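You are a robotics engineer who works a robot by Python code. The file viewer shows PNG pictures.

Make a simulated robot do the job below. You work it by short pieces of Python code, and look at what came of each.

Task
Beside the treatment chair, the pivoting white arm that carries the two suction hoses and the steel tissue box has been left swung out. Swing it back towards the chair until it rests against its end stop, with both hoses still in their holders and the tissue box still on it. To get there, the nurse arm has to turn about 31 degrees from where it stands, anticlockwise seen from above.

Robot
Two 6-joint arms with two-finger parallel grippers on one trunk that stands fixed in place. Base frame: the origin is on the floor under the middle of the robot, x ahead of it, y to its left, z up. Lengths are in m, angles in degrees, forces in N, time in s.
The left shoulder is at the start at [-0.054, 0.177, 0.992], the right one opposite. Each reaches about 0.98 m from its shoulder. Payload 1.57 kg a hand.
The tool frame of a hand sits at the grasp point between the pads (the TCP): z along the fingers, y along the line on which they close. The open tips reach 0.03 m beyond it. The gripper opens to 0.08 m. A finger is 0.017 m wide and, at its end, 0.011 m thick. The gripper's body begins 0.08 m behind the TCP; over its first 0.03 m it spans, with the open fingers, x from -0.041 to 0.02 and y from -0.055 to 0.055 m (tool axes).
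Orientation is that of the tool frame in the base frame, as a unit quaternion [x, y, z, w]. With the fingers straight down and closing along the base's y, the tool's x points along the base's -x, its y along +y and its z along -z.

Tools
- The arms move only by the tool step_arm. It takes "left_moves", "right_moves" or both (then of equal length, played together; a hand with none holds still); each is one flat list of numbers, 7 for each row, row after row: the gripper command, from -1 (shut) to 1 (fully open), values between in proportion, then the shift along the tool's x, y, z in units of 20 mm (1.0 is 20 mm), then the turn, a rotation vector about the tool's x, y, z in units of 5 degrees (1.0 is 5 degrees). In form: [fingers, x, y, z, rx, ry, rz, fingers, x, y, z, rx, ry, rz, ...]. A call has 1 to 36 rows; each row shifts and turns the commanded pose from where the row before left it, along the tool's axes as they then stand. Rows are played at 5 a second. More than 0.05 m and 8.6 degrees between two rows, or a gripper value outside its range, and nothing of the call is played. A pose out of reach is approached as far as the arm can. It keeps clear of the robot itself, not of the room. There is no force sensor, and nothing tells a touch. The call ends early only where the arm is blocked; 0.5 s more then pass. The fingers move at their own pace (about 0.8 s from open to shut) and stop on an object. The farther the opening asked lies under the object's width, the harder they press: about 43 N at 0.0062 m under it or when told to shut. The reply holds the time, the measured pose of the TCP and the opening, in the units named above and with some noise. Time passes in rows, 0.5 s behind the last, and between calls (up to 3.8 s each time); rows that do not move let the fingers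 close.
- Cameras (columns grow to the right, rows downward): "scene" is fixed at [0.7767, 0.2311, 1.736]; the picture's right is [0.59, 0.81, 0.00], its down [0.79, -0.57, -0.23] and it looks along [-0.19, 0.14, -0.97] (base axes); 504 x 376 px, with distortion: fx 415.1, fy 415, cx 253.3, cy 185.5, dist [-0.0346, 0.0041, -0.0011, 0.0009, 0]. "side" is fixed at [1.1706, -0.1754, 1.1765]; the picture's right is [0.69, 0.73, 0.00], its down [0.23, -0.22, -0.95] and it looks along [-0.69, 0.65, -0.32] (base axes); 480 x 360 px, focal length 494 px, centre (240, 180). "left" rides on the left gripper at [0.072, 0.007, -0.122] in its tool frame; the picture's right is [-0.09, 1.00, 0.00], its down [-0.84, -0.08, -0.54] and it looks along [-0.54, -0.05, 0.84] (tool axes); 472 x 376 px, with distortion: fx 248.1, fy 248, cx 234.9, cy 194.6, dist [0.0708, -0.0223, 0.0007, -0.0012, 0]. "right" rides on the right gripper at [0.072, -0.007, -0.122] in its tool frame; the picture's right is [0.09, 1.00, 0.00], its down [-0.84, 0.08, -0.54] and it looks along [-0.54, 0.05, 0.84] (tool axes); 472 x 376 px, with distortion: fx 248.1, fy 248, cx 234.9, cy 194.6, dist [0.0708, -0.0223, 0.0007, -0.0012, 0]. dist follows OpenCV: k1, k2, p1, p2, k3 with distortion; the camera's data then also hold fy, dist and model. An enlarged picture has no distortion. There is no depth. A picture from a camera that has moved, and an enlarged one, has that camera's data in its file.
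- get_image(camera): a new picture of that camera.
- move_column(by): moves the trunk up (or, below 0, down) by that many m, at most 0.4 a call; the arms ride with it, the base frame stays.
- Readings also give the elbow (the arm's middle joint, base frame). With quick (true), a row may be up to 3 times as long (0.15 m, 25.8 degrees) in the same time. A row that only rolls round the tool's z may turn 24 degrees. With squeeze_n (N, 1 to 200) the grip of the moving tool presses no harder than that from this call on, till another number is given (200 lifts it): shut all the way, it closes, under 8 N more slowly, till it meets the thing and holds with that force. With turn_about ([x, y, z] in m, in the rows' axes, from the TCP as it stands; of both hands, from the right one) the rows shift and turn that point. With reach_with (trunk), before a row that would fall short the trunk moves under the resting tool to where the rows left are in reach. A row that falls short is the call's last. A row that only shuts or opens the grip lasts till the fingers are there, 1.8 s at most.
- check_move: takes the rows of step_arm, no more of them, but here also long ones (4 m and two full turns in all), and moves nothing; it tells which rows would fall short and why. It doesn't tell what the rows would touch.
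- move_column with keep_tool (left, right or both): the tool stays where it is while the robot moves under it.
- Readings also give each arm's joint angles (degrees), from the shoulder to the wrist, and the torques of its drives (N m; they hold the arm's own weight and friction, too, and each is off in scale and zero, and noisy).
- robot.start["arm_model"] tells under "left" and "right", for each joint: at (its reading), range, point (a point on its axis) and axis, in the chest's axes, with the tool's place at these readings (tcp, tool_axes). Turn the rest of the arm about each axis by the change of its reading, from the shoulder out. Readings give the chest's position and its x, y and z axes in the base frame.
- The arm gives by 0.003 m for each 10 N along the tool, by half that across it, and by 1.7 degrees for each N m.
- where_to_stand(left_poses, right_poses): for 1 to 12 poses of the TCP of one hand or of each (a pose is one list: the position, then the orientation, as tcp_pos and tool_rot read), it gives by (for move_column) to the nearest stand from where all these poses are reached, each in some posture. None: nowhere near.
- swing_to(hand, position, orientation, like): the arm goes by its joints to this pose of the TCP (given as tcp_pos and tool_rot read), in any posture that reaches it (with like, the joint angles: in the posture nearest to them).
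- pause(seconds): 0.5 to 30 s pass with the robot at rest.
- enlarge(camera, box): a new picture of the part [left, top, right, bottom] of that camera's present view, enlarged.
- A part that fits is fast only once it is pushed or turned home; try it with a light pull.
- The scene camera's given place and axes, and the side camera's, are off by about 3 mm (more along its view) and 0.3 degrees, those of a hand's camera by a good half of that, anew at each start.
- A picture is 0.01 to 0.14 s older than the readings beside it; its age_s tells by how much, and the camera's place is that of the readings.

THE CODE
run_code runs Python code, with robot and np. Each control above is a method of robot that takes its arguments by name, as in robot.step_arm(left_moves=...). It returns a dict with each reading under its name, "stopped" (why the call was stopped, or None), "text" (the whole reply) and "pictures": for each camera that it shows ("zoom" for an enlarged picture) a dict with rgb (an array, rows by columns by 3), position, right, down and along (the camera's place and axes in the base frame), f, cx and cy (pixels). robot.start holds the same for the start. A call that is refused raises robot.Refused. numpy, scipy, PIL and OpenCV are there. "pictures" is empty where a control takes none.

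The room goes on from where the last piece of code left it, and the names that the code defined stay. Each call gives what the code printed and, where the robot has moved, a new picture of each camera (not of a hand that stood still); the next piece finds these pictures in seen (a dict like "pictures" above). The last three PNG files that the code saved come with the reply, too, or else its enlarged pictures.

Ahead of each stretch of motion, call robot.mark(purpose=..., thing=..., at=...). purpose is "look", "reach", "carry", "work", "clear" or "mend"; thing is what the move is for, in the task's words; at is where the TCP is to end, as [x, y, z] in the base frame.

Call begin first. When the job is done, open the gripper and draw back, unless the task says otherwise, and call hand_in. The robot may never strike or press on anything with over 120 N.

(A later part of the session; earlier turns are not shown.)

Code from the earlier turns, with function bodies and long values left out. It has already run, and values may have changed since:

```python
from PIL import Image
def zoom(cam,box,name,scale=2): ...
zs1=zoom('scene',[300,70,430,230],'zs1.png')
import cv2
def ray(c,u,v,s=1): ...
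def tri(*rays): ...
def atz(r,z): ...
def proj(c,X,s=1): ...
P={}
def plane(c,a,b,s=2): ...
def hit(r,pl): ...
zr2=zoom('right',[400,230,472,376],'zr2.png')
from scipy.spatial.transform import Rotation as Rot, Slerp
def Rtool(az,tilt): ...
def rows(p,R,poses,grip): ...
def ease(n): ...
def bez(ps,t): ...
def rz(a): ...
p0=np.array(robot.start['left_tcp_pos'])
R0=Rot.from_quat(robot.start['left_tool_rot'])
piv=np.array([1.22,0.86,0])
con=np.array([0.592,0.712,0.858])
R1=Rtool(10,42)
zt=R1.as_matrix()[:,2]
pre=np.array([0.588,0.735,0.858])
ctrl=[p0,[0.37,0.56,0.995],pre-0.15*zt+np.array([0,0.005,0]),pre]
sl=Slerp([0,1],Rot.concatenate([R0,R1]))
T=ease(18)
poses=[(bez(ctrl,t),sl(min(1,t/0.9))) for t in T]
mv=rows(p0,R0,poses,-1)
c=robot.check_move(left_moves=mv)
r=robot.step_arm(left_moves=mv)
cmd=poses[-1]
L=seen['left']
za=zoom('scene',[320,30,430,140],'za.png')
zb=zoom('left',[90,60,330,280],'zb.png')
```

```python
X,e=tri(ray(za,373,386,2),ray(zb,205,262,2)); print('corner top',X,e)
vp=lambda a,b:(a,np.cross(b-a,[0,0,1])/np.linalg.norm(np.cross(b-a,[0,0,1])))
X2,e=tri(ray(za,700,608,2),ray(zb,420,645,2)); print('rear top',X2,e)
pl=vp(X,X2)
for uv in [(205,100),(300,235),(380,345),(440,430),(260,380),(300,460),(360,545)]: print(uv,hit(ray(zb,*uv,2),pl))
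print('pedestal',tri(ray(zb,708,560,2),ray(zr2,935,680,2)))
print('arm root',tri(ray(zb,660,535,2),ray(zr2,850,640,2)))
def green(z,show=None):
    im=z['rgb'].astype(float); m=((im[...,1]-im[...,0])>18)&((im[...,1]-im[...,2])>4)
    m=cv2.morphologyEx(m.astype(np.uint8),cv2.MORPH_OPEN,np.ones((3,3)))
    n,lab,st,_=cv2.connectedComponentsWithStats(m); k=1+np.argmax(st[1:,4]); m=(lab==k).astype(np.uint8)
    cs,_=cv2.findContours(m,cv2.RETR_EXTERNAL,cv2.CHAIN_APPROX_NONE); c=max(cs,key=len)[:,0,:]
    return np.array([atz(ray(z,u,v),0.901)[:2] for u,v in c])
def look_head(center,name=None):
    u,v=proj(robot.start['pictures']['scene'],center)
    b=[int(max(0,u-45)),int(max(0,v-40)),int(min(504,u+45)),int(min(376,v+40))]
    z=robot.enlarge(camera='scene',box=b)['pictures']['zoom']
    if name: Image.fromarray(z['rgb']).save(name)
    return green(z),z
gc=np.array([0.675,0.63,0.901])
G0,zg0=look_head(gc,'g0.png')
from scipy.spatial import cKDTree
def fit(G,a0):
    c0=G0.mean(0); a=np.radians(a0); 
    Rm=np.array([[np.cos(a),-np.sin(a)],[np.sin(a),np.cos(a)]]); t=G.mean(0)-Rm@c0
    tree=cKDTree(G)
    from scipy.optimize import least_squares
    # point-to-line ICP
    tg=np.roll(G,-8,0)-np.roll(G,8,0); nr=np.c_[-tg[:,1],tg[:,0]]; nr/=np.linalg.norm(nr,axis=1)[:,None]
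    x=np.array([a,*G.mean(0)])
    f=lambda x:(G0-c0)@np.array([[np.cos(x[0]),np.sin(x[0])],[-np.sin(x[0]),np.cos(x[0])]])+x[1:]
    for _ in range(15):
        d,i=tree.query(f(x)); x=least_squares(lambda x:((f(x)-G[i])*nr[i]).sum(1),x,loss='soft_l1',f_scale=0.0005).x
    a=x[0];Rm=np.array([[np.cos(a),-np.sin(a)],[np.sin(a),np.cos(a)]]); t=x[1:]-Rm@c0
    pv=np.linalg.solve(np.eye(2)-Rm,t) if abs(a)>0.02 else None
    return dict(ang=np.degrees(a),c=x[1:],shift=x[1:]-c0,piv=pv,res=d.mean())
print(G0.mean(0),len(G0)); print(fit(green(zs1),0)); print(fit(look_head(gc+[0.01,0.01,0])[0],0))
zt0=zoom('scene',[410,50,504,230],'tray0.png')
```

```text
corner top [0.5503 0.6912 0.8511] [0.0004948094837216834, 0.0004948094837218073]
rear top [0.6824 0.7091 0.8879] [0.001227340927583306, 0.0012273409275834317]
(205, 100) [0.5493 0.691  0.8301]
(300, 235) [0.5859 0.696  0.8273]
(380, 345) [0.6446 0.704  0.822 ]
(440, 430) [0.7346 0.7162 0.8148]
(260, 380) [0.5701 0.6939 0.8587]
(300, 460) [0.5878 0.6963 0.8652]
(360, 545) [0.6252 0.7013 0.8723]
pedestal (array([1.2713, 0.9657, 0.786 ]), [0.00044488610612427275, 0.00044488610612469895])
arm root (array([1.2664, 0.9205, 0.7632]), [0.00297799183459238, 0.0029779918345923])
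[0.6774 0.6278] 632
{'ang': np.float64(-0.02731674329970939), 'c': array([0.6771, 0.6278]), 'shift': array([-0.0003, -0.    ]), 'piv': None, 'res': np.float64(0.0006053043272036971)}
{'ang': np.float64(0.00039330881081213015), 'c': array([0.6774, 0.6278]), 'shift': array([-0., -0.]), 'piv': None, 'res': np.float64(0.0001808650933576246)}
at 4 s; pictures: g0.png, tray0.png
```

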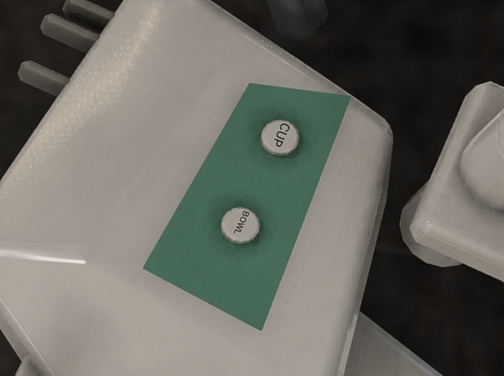

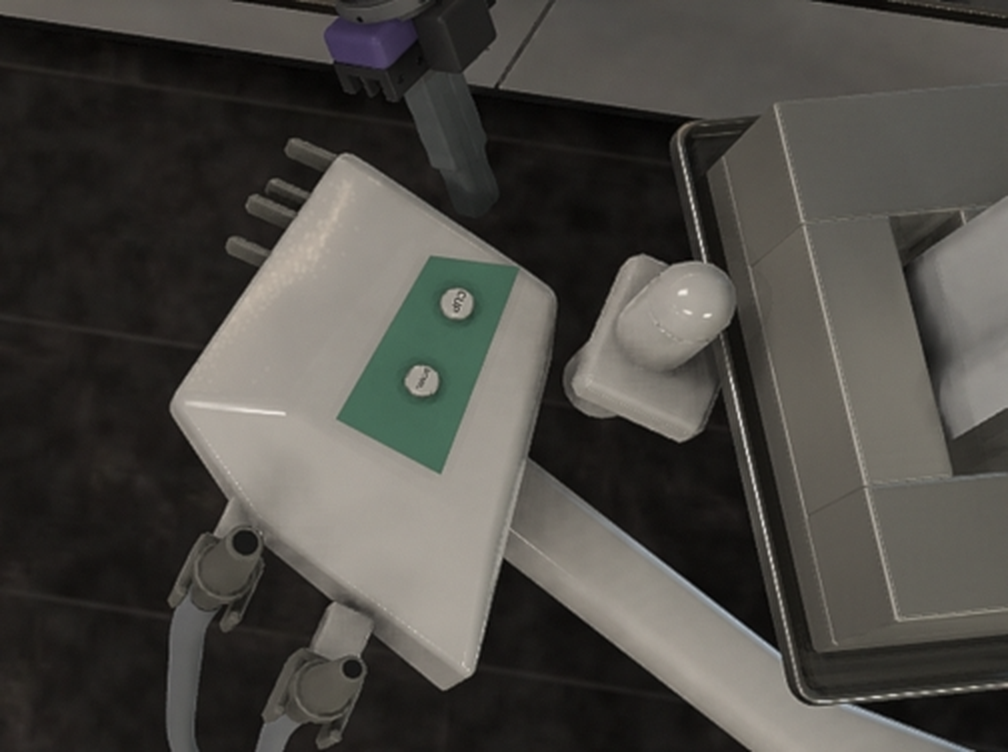

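```python
piv=np.array([1.24,0.88,0]); con=np.array([0.592,0.711,0.852])
def arc(a,pv=None): 
    pv=piv if pv is None else pv
    return pv+rz(a).apply(con-pv), rz(a*0.85)*R1
def go(poses,grip=-1):
    global cmd
    mv=rows(cmd[0],cmd[1],poses,grip)
    r=robot.step_arm(left_moves=mv)
    cmd=poses[-1]
    print('stopped',r['stopped'],'tcp',r['left_tcp_pos'],'err',np.array(r['left_tcp_pos'])-cmd[0],'roterr',np.degrees((Rot.from_quat(r['left_tool_rot'])*cmd[1].inv()).as_rotvec()))
    print('tq',r['left_joint torques'],'q',r['left_joint angles'],'w',r['left_width'])
    return r
q1,S1=arc(0.9)
sl=Slerp([0,1],Rot.concatenate([cmd[1],S1]))
T=[0.15,0.38,0.58,0.74,0.88,1.0]
poses=[(bez([cmd[0],con+[0,0.005,0],q1],t),sl(t)) for t in T]
robot.mark(purpose='work',thing='swing the nurse arm back towards the chair',at=arc(31)[0].tolist())
r=go(poses)
G,z=look_head(gc); print(fit(G,0.5))
```

```text
stopped None tcp [0.5957, 0.7036, 0.8544] err [0.001  0.0028 0.0024] roterr [ 0.1192 -0.1382 -0.152 ]
tq [-1.2, -20.04, -0.65, -9.98, 0.49, 0.84, 0.0] q [45.2, 59.5, 0.0, 104.3, 35.0, 51.4, -46.7] w 0.0
{'ang': np.float64(0.9768591219163396), 'c': array([0.6822, 0.6179]), 'shift': array([ 0.0048, -0.0099]), 'piv': None, 'res': np.float64(0.0002082579949022368)}
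at 6 s; pictures: scene, left, side, 028_zoom.png
```

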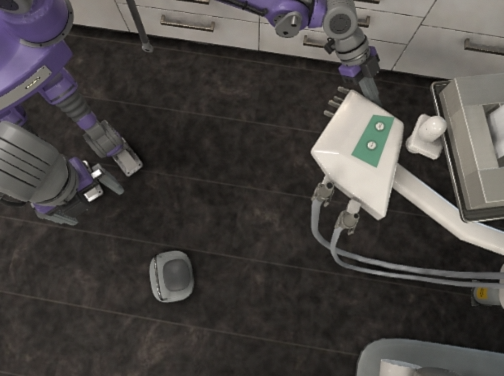

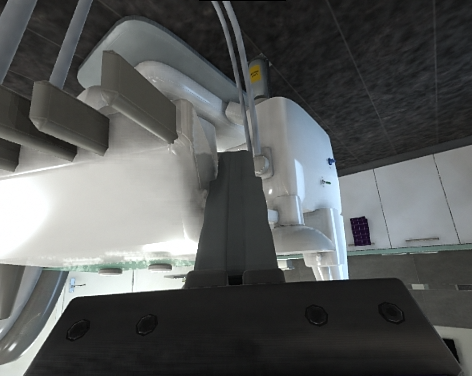

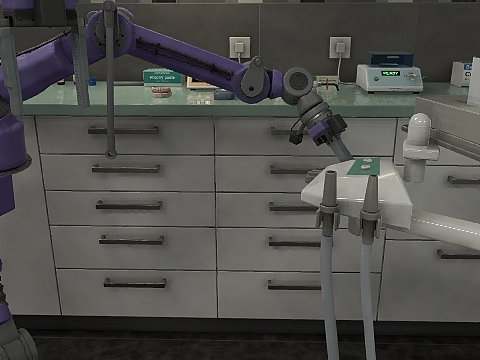

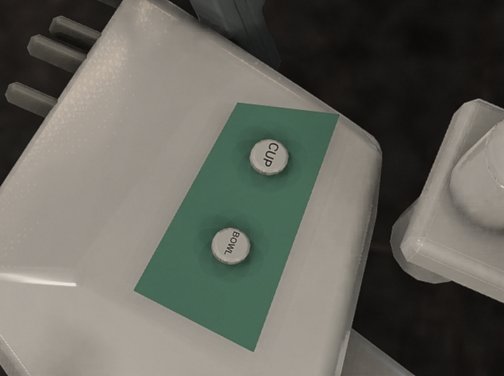

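```python
piv=np.array([1.255,0.90,0])
con=piv+rz(-0.9).apply(cmd[0]-piv)
poses=[arc(0.9+(25-0.9)*t) for t in ease(26)]
c=robot.check_move(left_moves=rows(cmd[0],cmd[1],poses+[arc(31),arc(34)],-1)); print(c['text'])
if 'every row' in c['text']:
    r=go(poses)
    gc2=piv+rz(25).apply(gc-piv)
    G,z=look_head(gc2); F=fit(G,25); print(F)
```

```text
every row is in reach
stopped None tcp [0.7325, 0.4516, 0.8533] err [-0.0011  0.003   0.0013] roterr [ 0.2697 -0.4012 -0.2454]
tq [-3.69, -19.21, -1.28, -11.84, 0.58, -0.28, 0.07] q [17.0, 53.3, 0.0, 106.2, -11.8, 41.5, 21.0] w 0.0
{'ang': np.float64(23.707837802215135), 'c': array([0.8453, 0.409 ]), 'shift': array([ 0.1679, -0.2188]), 'piv': array([1.2826, 0.9183]), 'res': np.float64(0.00041243678329032135)}
at 11 s; pictures: scene, left, side, 032_zoom.png
```

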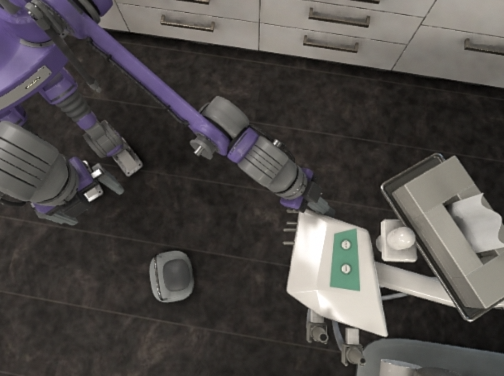

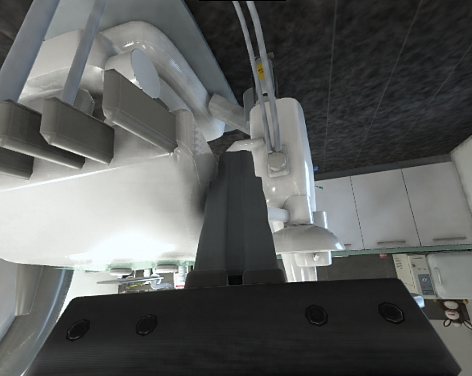

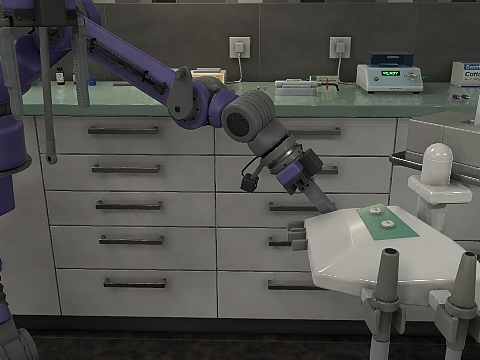

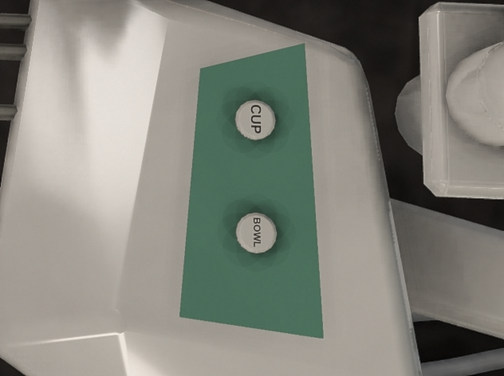

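```python
zt1=zoom('scene',[275,140,504,376],'tray1.png')
zd1=zoom('side',[280,150,480,360],'side1.png')
pv=np.array([*F['piv'],0]);A=F['ang']
def mvd(X,a=None,p=None): 
    p=pv if p is None else p
    return p+rz(A if a is None else a).apply(np.array(X)-p)
B0=[atz(ray(zt0,776,105,2),1.016),atz(ray(zt0,896,619,2),1.016)]
print(B0)
for k,X in list(P.items())+[('b0',B0[0]),('b1',B0[1]),('knob',[0.7364,0.6968,1.0])]: print(k,proj(zt1,mvd(X),2).round(0),proj(zd1,mvd(X),2).round(0))
```

```text
[array([0.6884, 0.7807, 1.016 ]), array([0.8988, 0.6574, 1.016 ])]
cup [475. 328.] [602. 206.]
bowl [475. 404.] [642. 251.]
g_nl [425. 460.] [597. 310.]
g_nr [521. 474.] [755. 296.]
g_fr [507. 279.] [623. 182.]
g_fl [439. 295.] [536. 202.]
tip1 [404. 618.] [649. 346.]
tip2 [528. 696.] [922. 358.]
nose [294. 479.] [399. 421.]
rear_near_top [605. 616.] [1012.  439.]
rear_near_bot [586. 611.] [999. 554.]
far [336. 216.] [363. 236.]
prong1 [281. 326.] [319. 313.]
prong4 [292. 224.] [303. 249.]
b0 [662. 142.] [ 725. -102.]
b1 [920. 531.] [1318.   11.]
knob [664. 315.] [825. -16.]
at 11 s; pictures: tray1.png, side1.png
```

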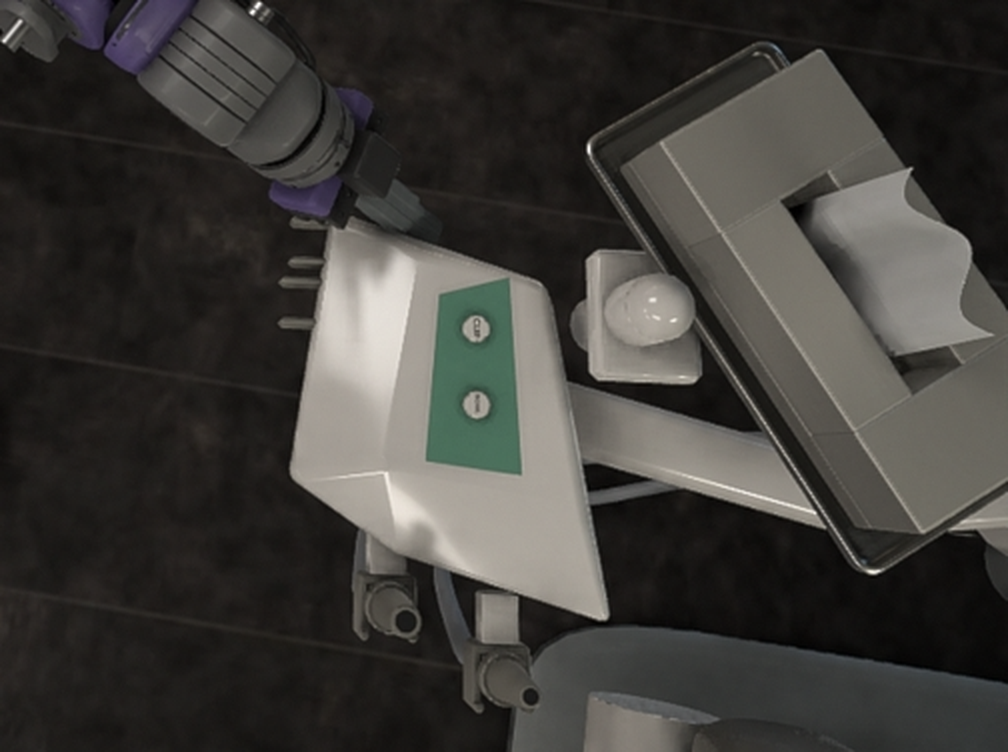

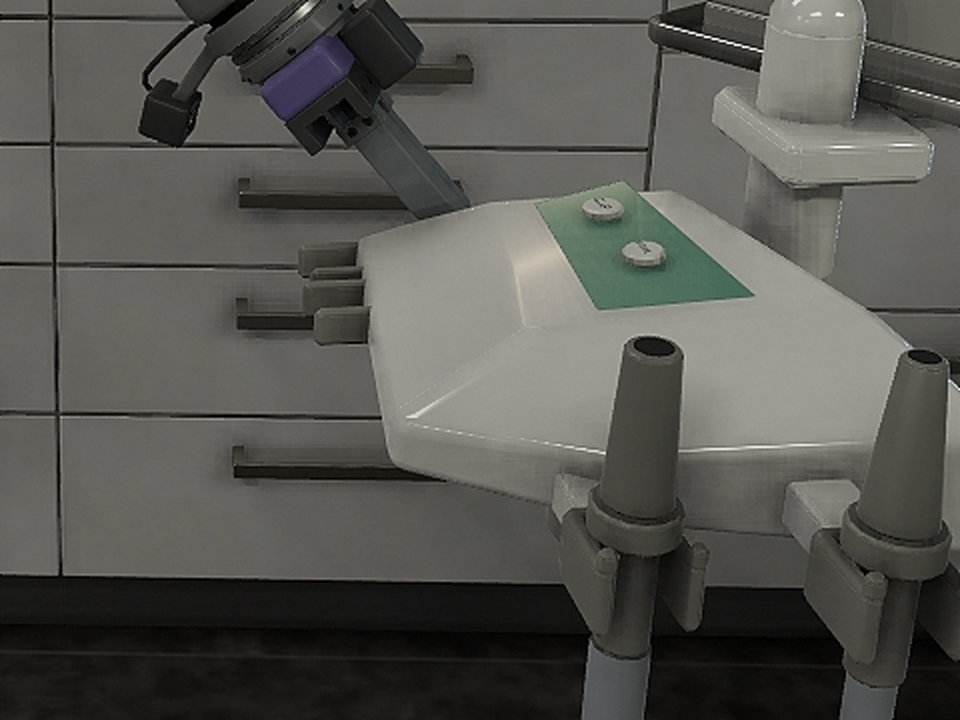

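```python
piv=pv.copy()
pA,RA=cmd; A0=A
def arc2(a): return piv+rz(a-A0).apply(pA-piv), rz((a-A0)*0.85)*RA
def head(a):
    G,z=look_head(piv+rz(a).apply(gc-piv)); F=fit(G,a)
    v0=G0.mean(0)-piv[:2]; v=F['c']-piv[:2]
    b=np.degrees(np.arctan2(v0[0]*v[1]-v0[1]*v[0],v0@v))
    print('asked',a,'shape angle %.2f'%F['ang'],'place angle %.2f'%b,'c',F['c'],'res %.4f'%F['res'])
    return b
poses=[arc2(A0+(30-A0)*t) for t in ease(11)]
r=go(poses); b=head(30)
```

```text
stopped None tcp [0.789, 0.3946, 0.8537] err [0.0006 0.0033 0.0017] roterr [ 0.1878  0.0043 -0.3296]
tq [-3.39, -20.93, -0.81, -12.68, 0.2, -0.77, 0.02] q [10.2, 64.1, 0.0, 94.2, -22.9, 45.6, 37.3] w 0.0
asked 30 shape angle 30.07 place angle 30.07 c [0.9045 0.3638] res 0.0005
at 14 s; pictures: scene, left, side, 037_zoom.png
```

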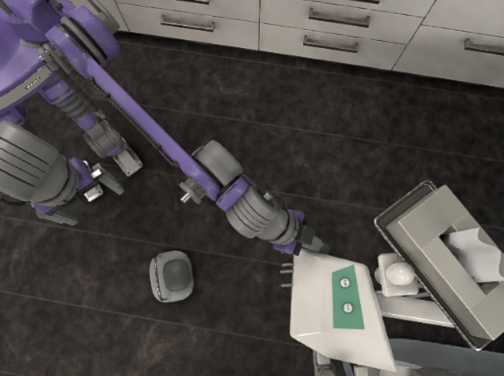

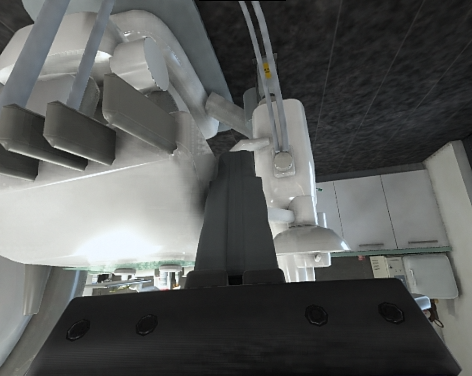

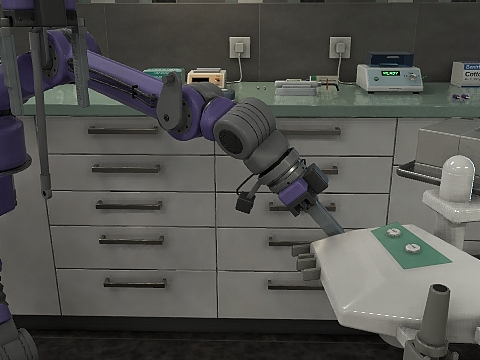

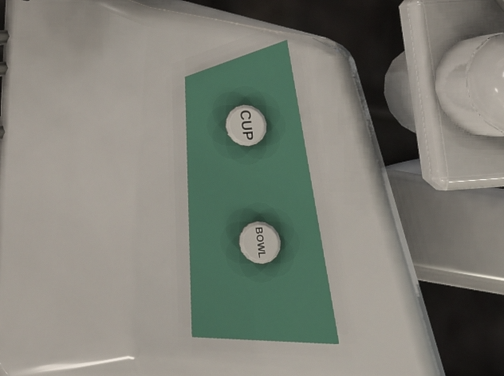

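```python
a=30.0
for an in (30.7,31.25,31.8):
    r=go([arc2(a+(an-a)*t) for t in (0.4,0.75,1.0)]); a=an
    b=head(a)
    if r['stopped'] or a+0.07-b>0.15 or r['left_joint torques'][0]<-9: break
```

```text
stopped None tcp [0.7931, 0.3879, 0.8543] err [-0.0018  0.0026  0.0023] roterr [0.2872 0.0217 0.1578]
tq [-4.06, -20.67, -1.01, -11.32, 0.6, -0.27, 0.04] q [9.6, 66.0, 0.0, 92.2, -24.3, 46.3, 39.5] w 0.0
asked 30.7 shape angle 30.63 place angle 30.63 c [0.9099 0.3602] res 0.0005
stopped None tcp [0.7943, 0.3864, 0.8545] err [-0.0057  0.0058  0.0025] roterr [0.1359 0.0843 0.0074]
tq [-8.76, -21.3, -1.12, -14.01, 1.33, -3.07, 0.19] q [9.3, 67.2, 0.0, 91.0, -24.8, 46.6, 40.1] w 0.0
asked 31.25 shape angle 30.80 place angle 30.77 c [0.9113 0.3592] res 0.0005
at 16 s; pictures: scene, left, side, 040_zoom.png, 042_zoom.png
```

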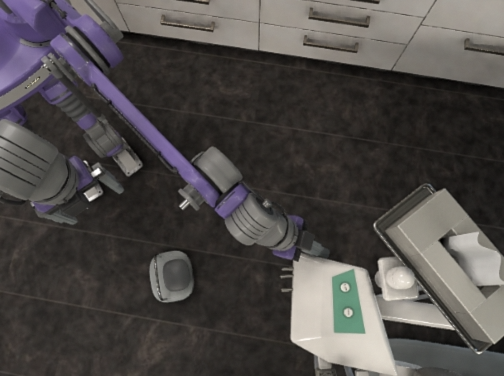

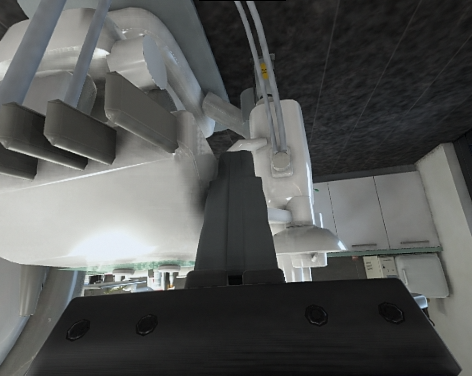

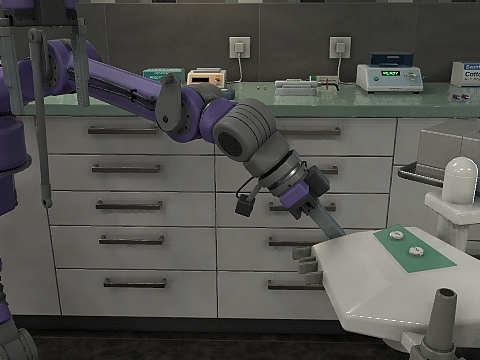

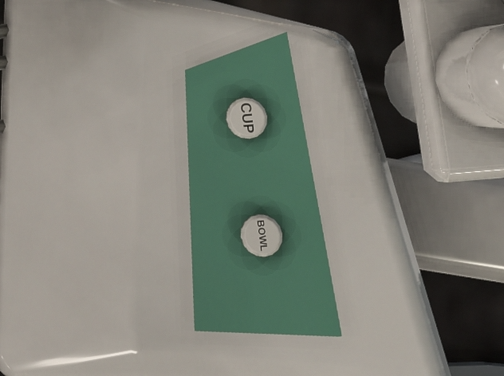

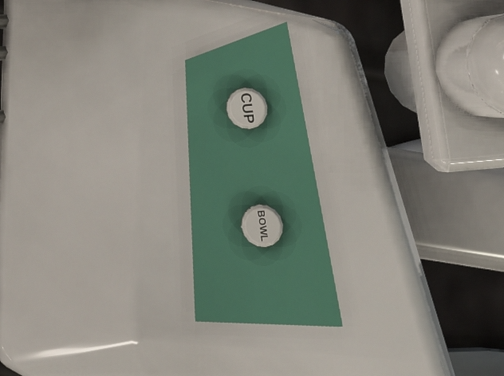

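```python
n=rz(31).apply([-0.14,0.99,0]); pS,RS=cmd; zt=RS.as_matrix()[:,2]
end=pS+0.085*n-0.17*zt
Re=Rtool(25,32); sl=Slerp([0,1],Rot.concatenate([RS,Re]))
T=ease(13)
poses=[(bez([pS,pS+0.045*n,pS+0.065*n-0.07*zt,end],t),sl(t**2)) for t in T]
grip=[-1 if t<0.6 else 1 for t in T]
c=robot.check_move(left_moves=rows(pS,RS,poses,grip)); print(end,c['text'])
assert 'every row' in c['text']
robot.mark(purpose='clear',thing='the nurse arm',at=end.tolist())
r=go(poses,grip)
b=head(30.8)
ze=zoom('scene',[270,170,504,376],'end_scene.png')
zf=zoom('side',[280,100,480,360],'end_side.png')
```

```text
[0.6564 0.3771 0.9783] every row is in reach
stopped None tcp [0.6544, 0.3767, 0.9813] err [-0.002  -0.0004  0.003 ] roterr [-0.0445 -0.1264 -0.021 ]
tq [-0.74, -15.66, -0.84, -12.46, -0.29, -0.08, 0.02] q [14.8, 31.1, 0.0, 96.4, -4.8, 50.6, 13.1] w 0.0793
asked 30.8 shape angle 30.78 place angle 30.77 c [0.9113 0.3592] res 0.0005
at 19 s; pictures: scene, left, side, end_scene.png, end_side.png
```

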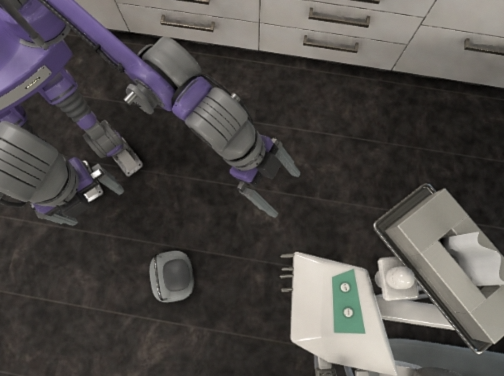

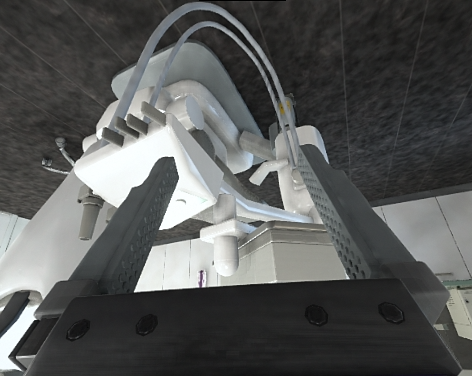

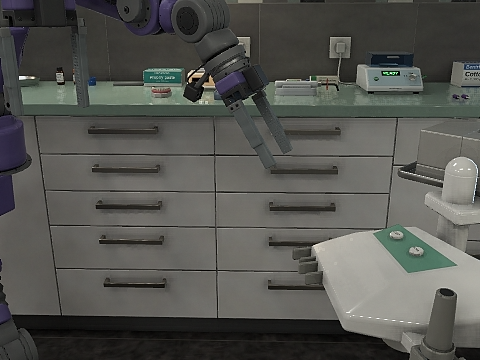

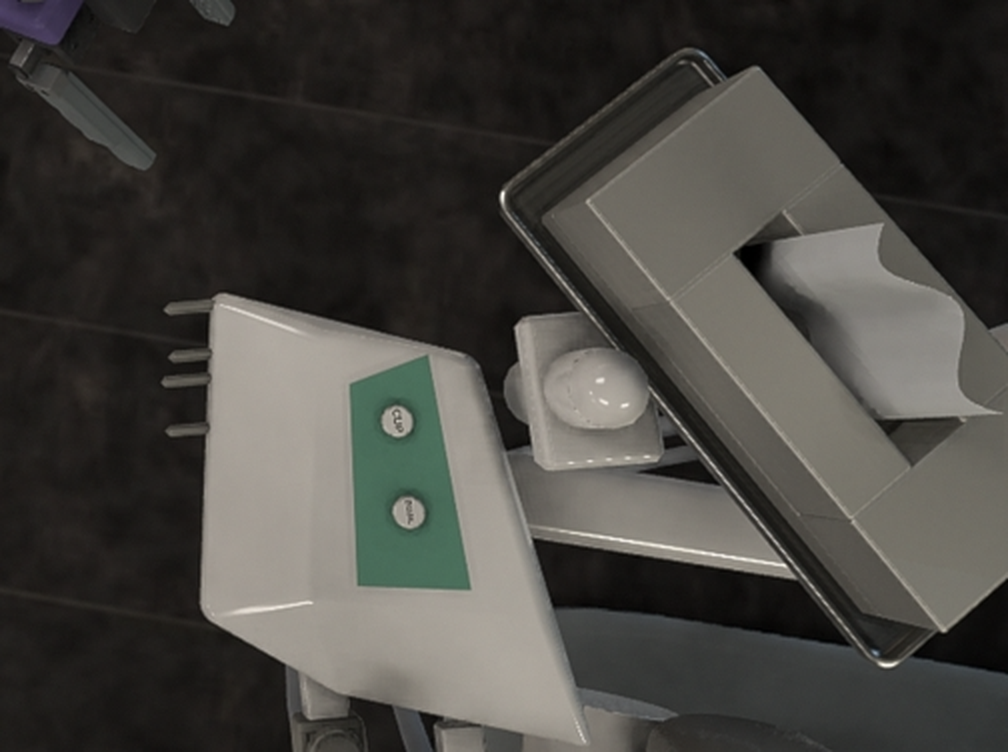

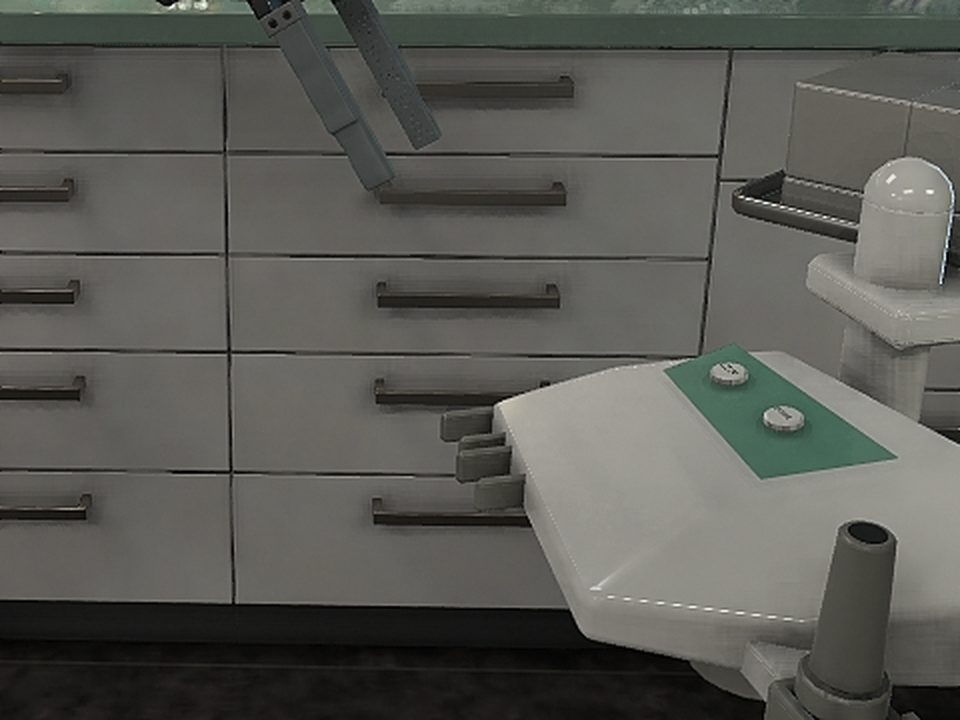

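```python
zh=zoom('left',[40,90,200,260],'hoses.png')
for k in ('tip1','tip2'): print(k,proj(zh,mvd(P[k],30.77),2))
for X in B0: print('box',proj(ze,mvd(X,30.77),2))
```

```text
tip1 [294.2232 668.3848]
tip2 [417.639  741.0279]
box [587.7025 199.4438]
box [939.4516 628.9455]
at 19 s; pictures: hoses.png
```

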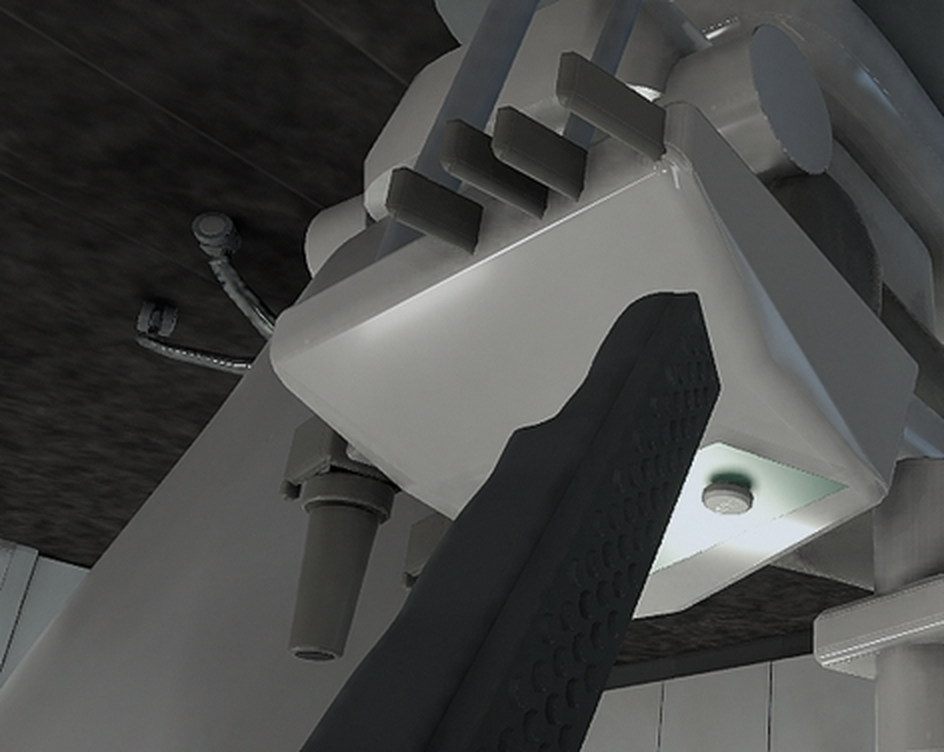

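Request:
hand_in()

```text
Handed in.
```

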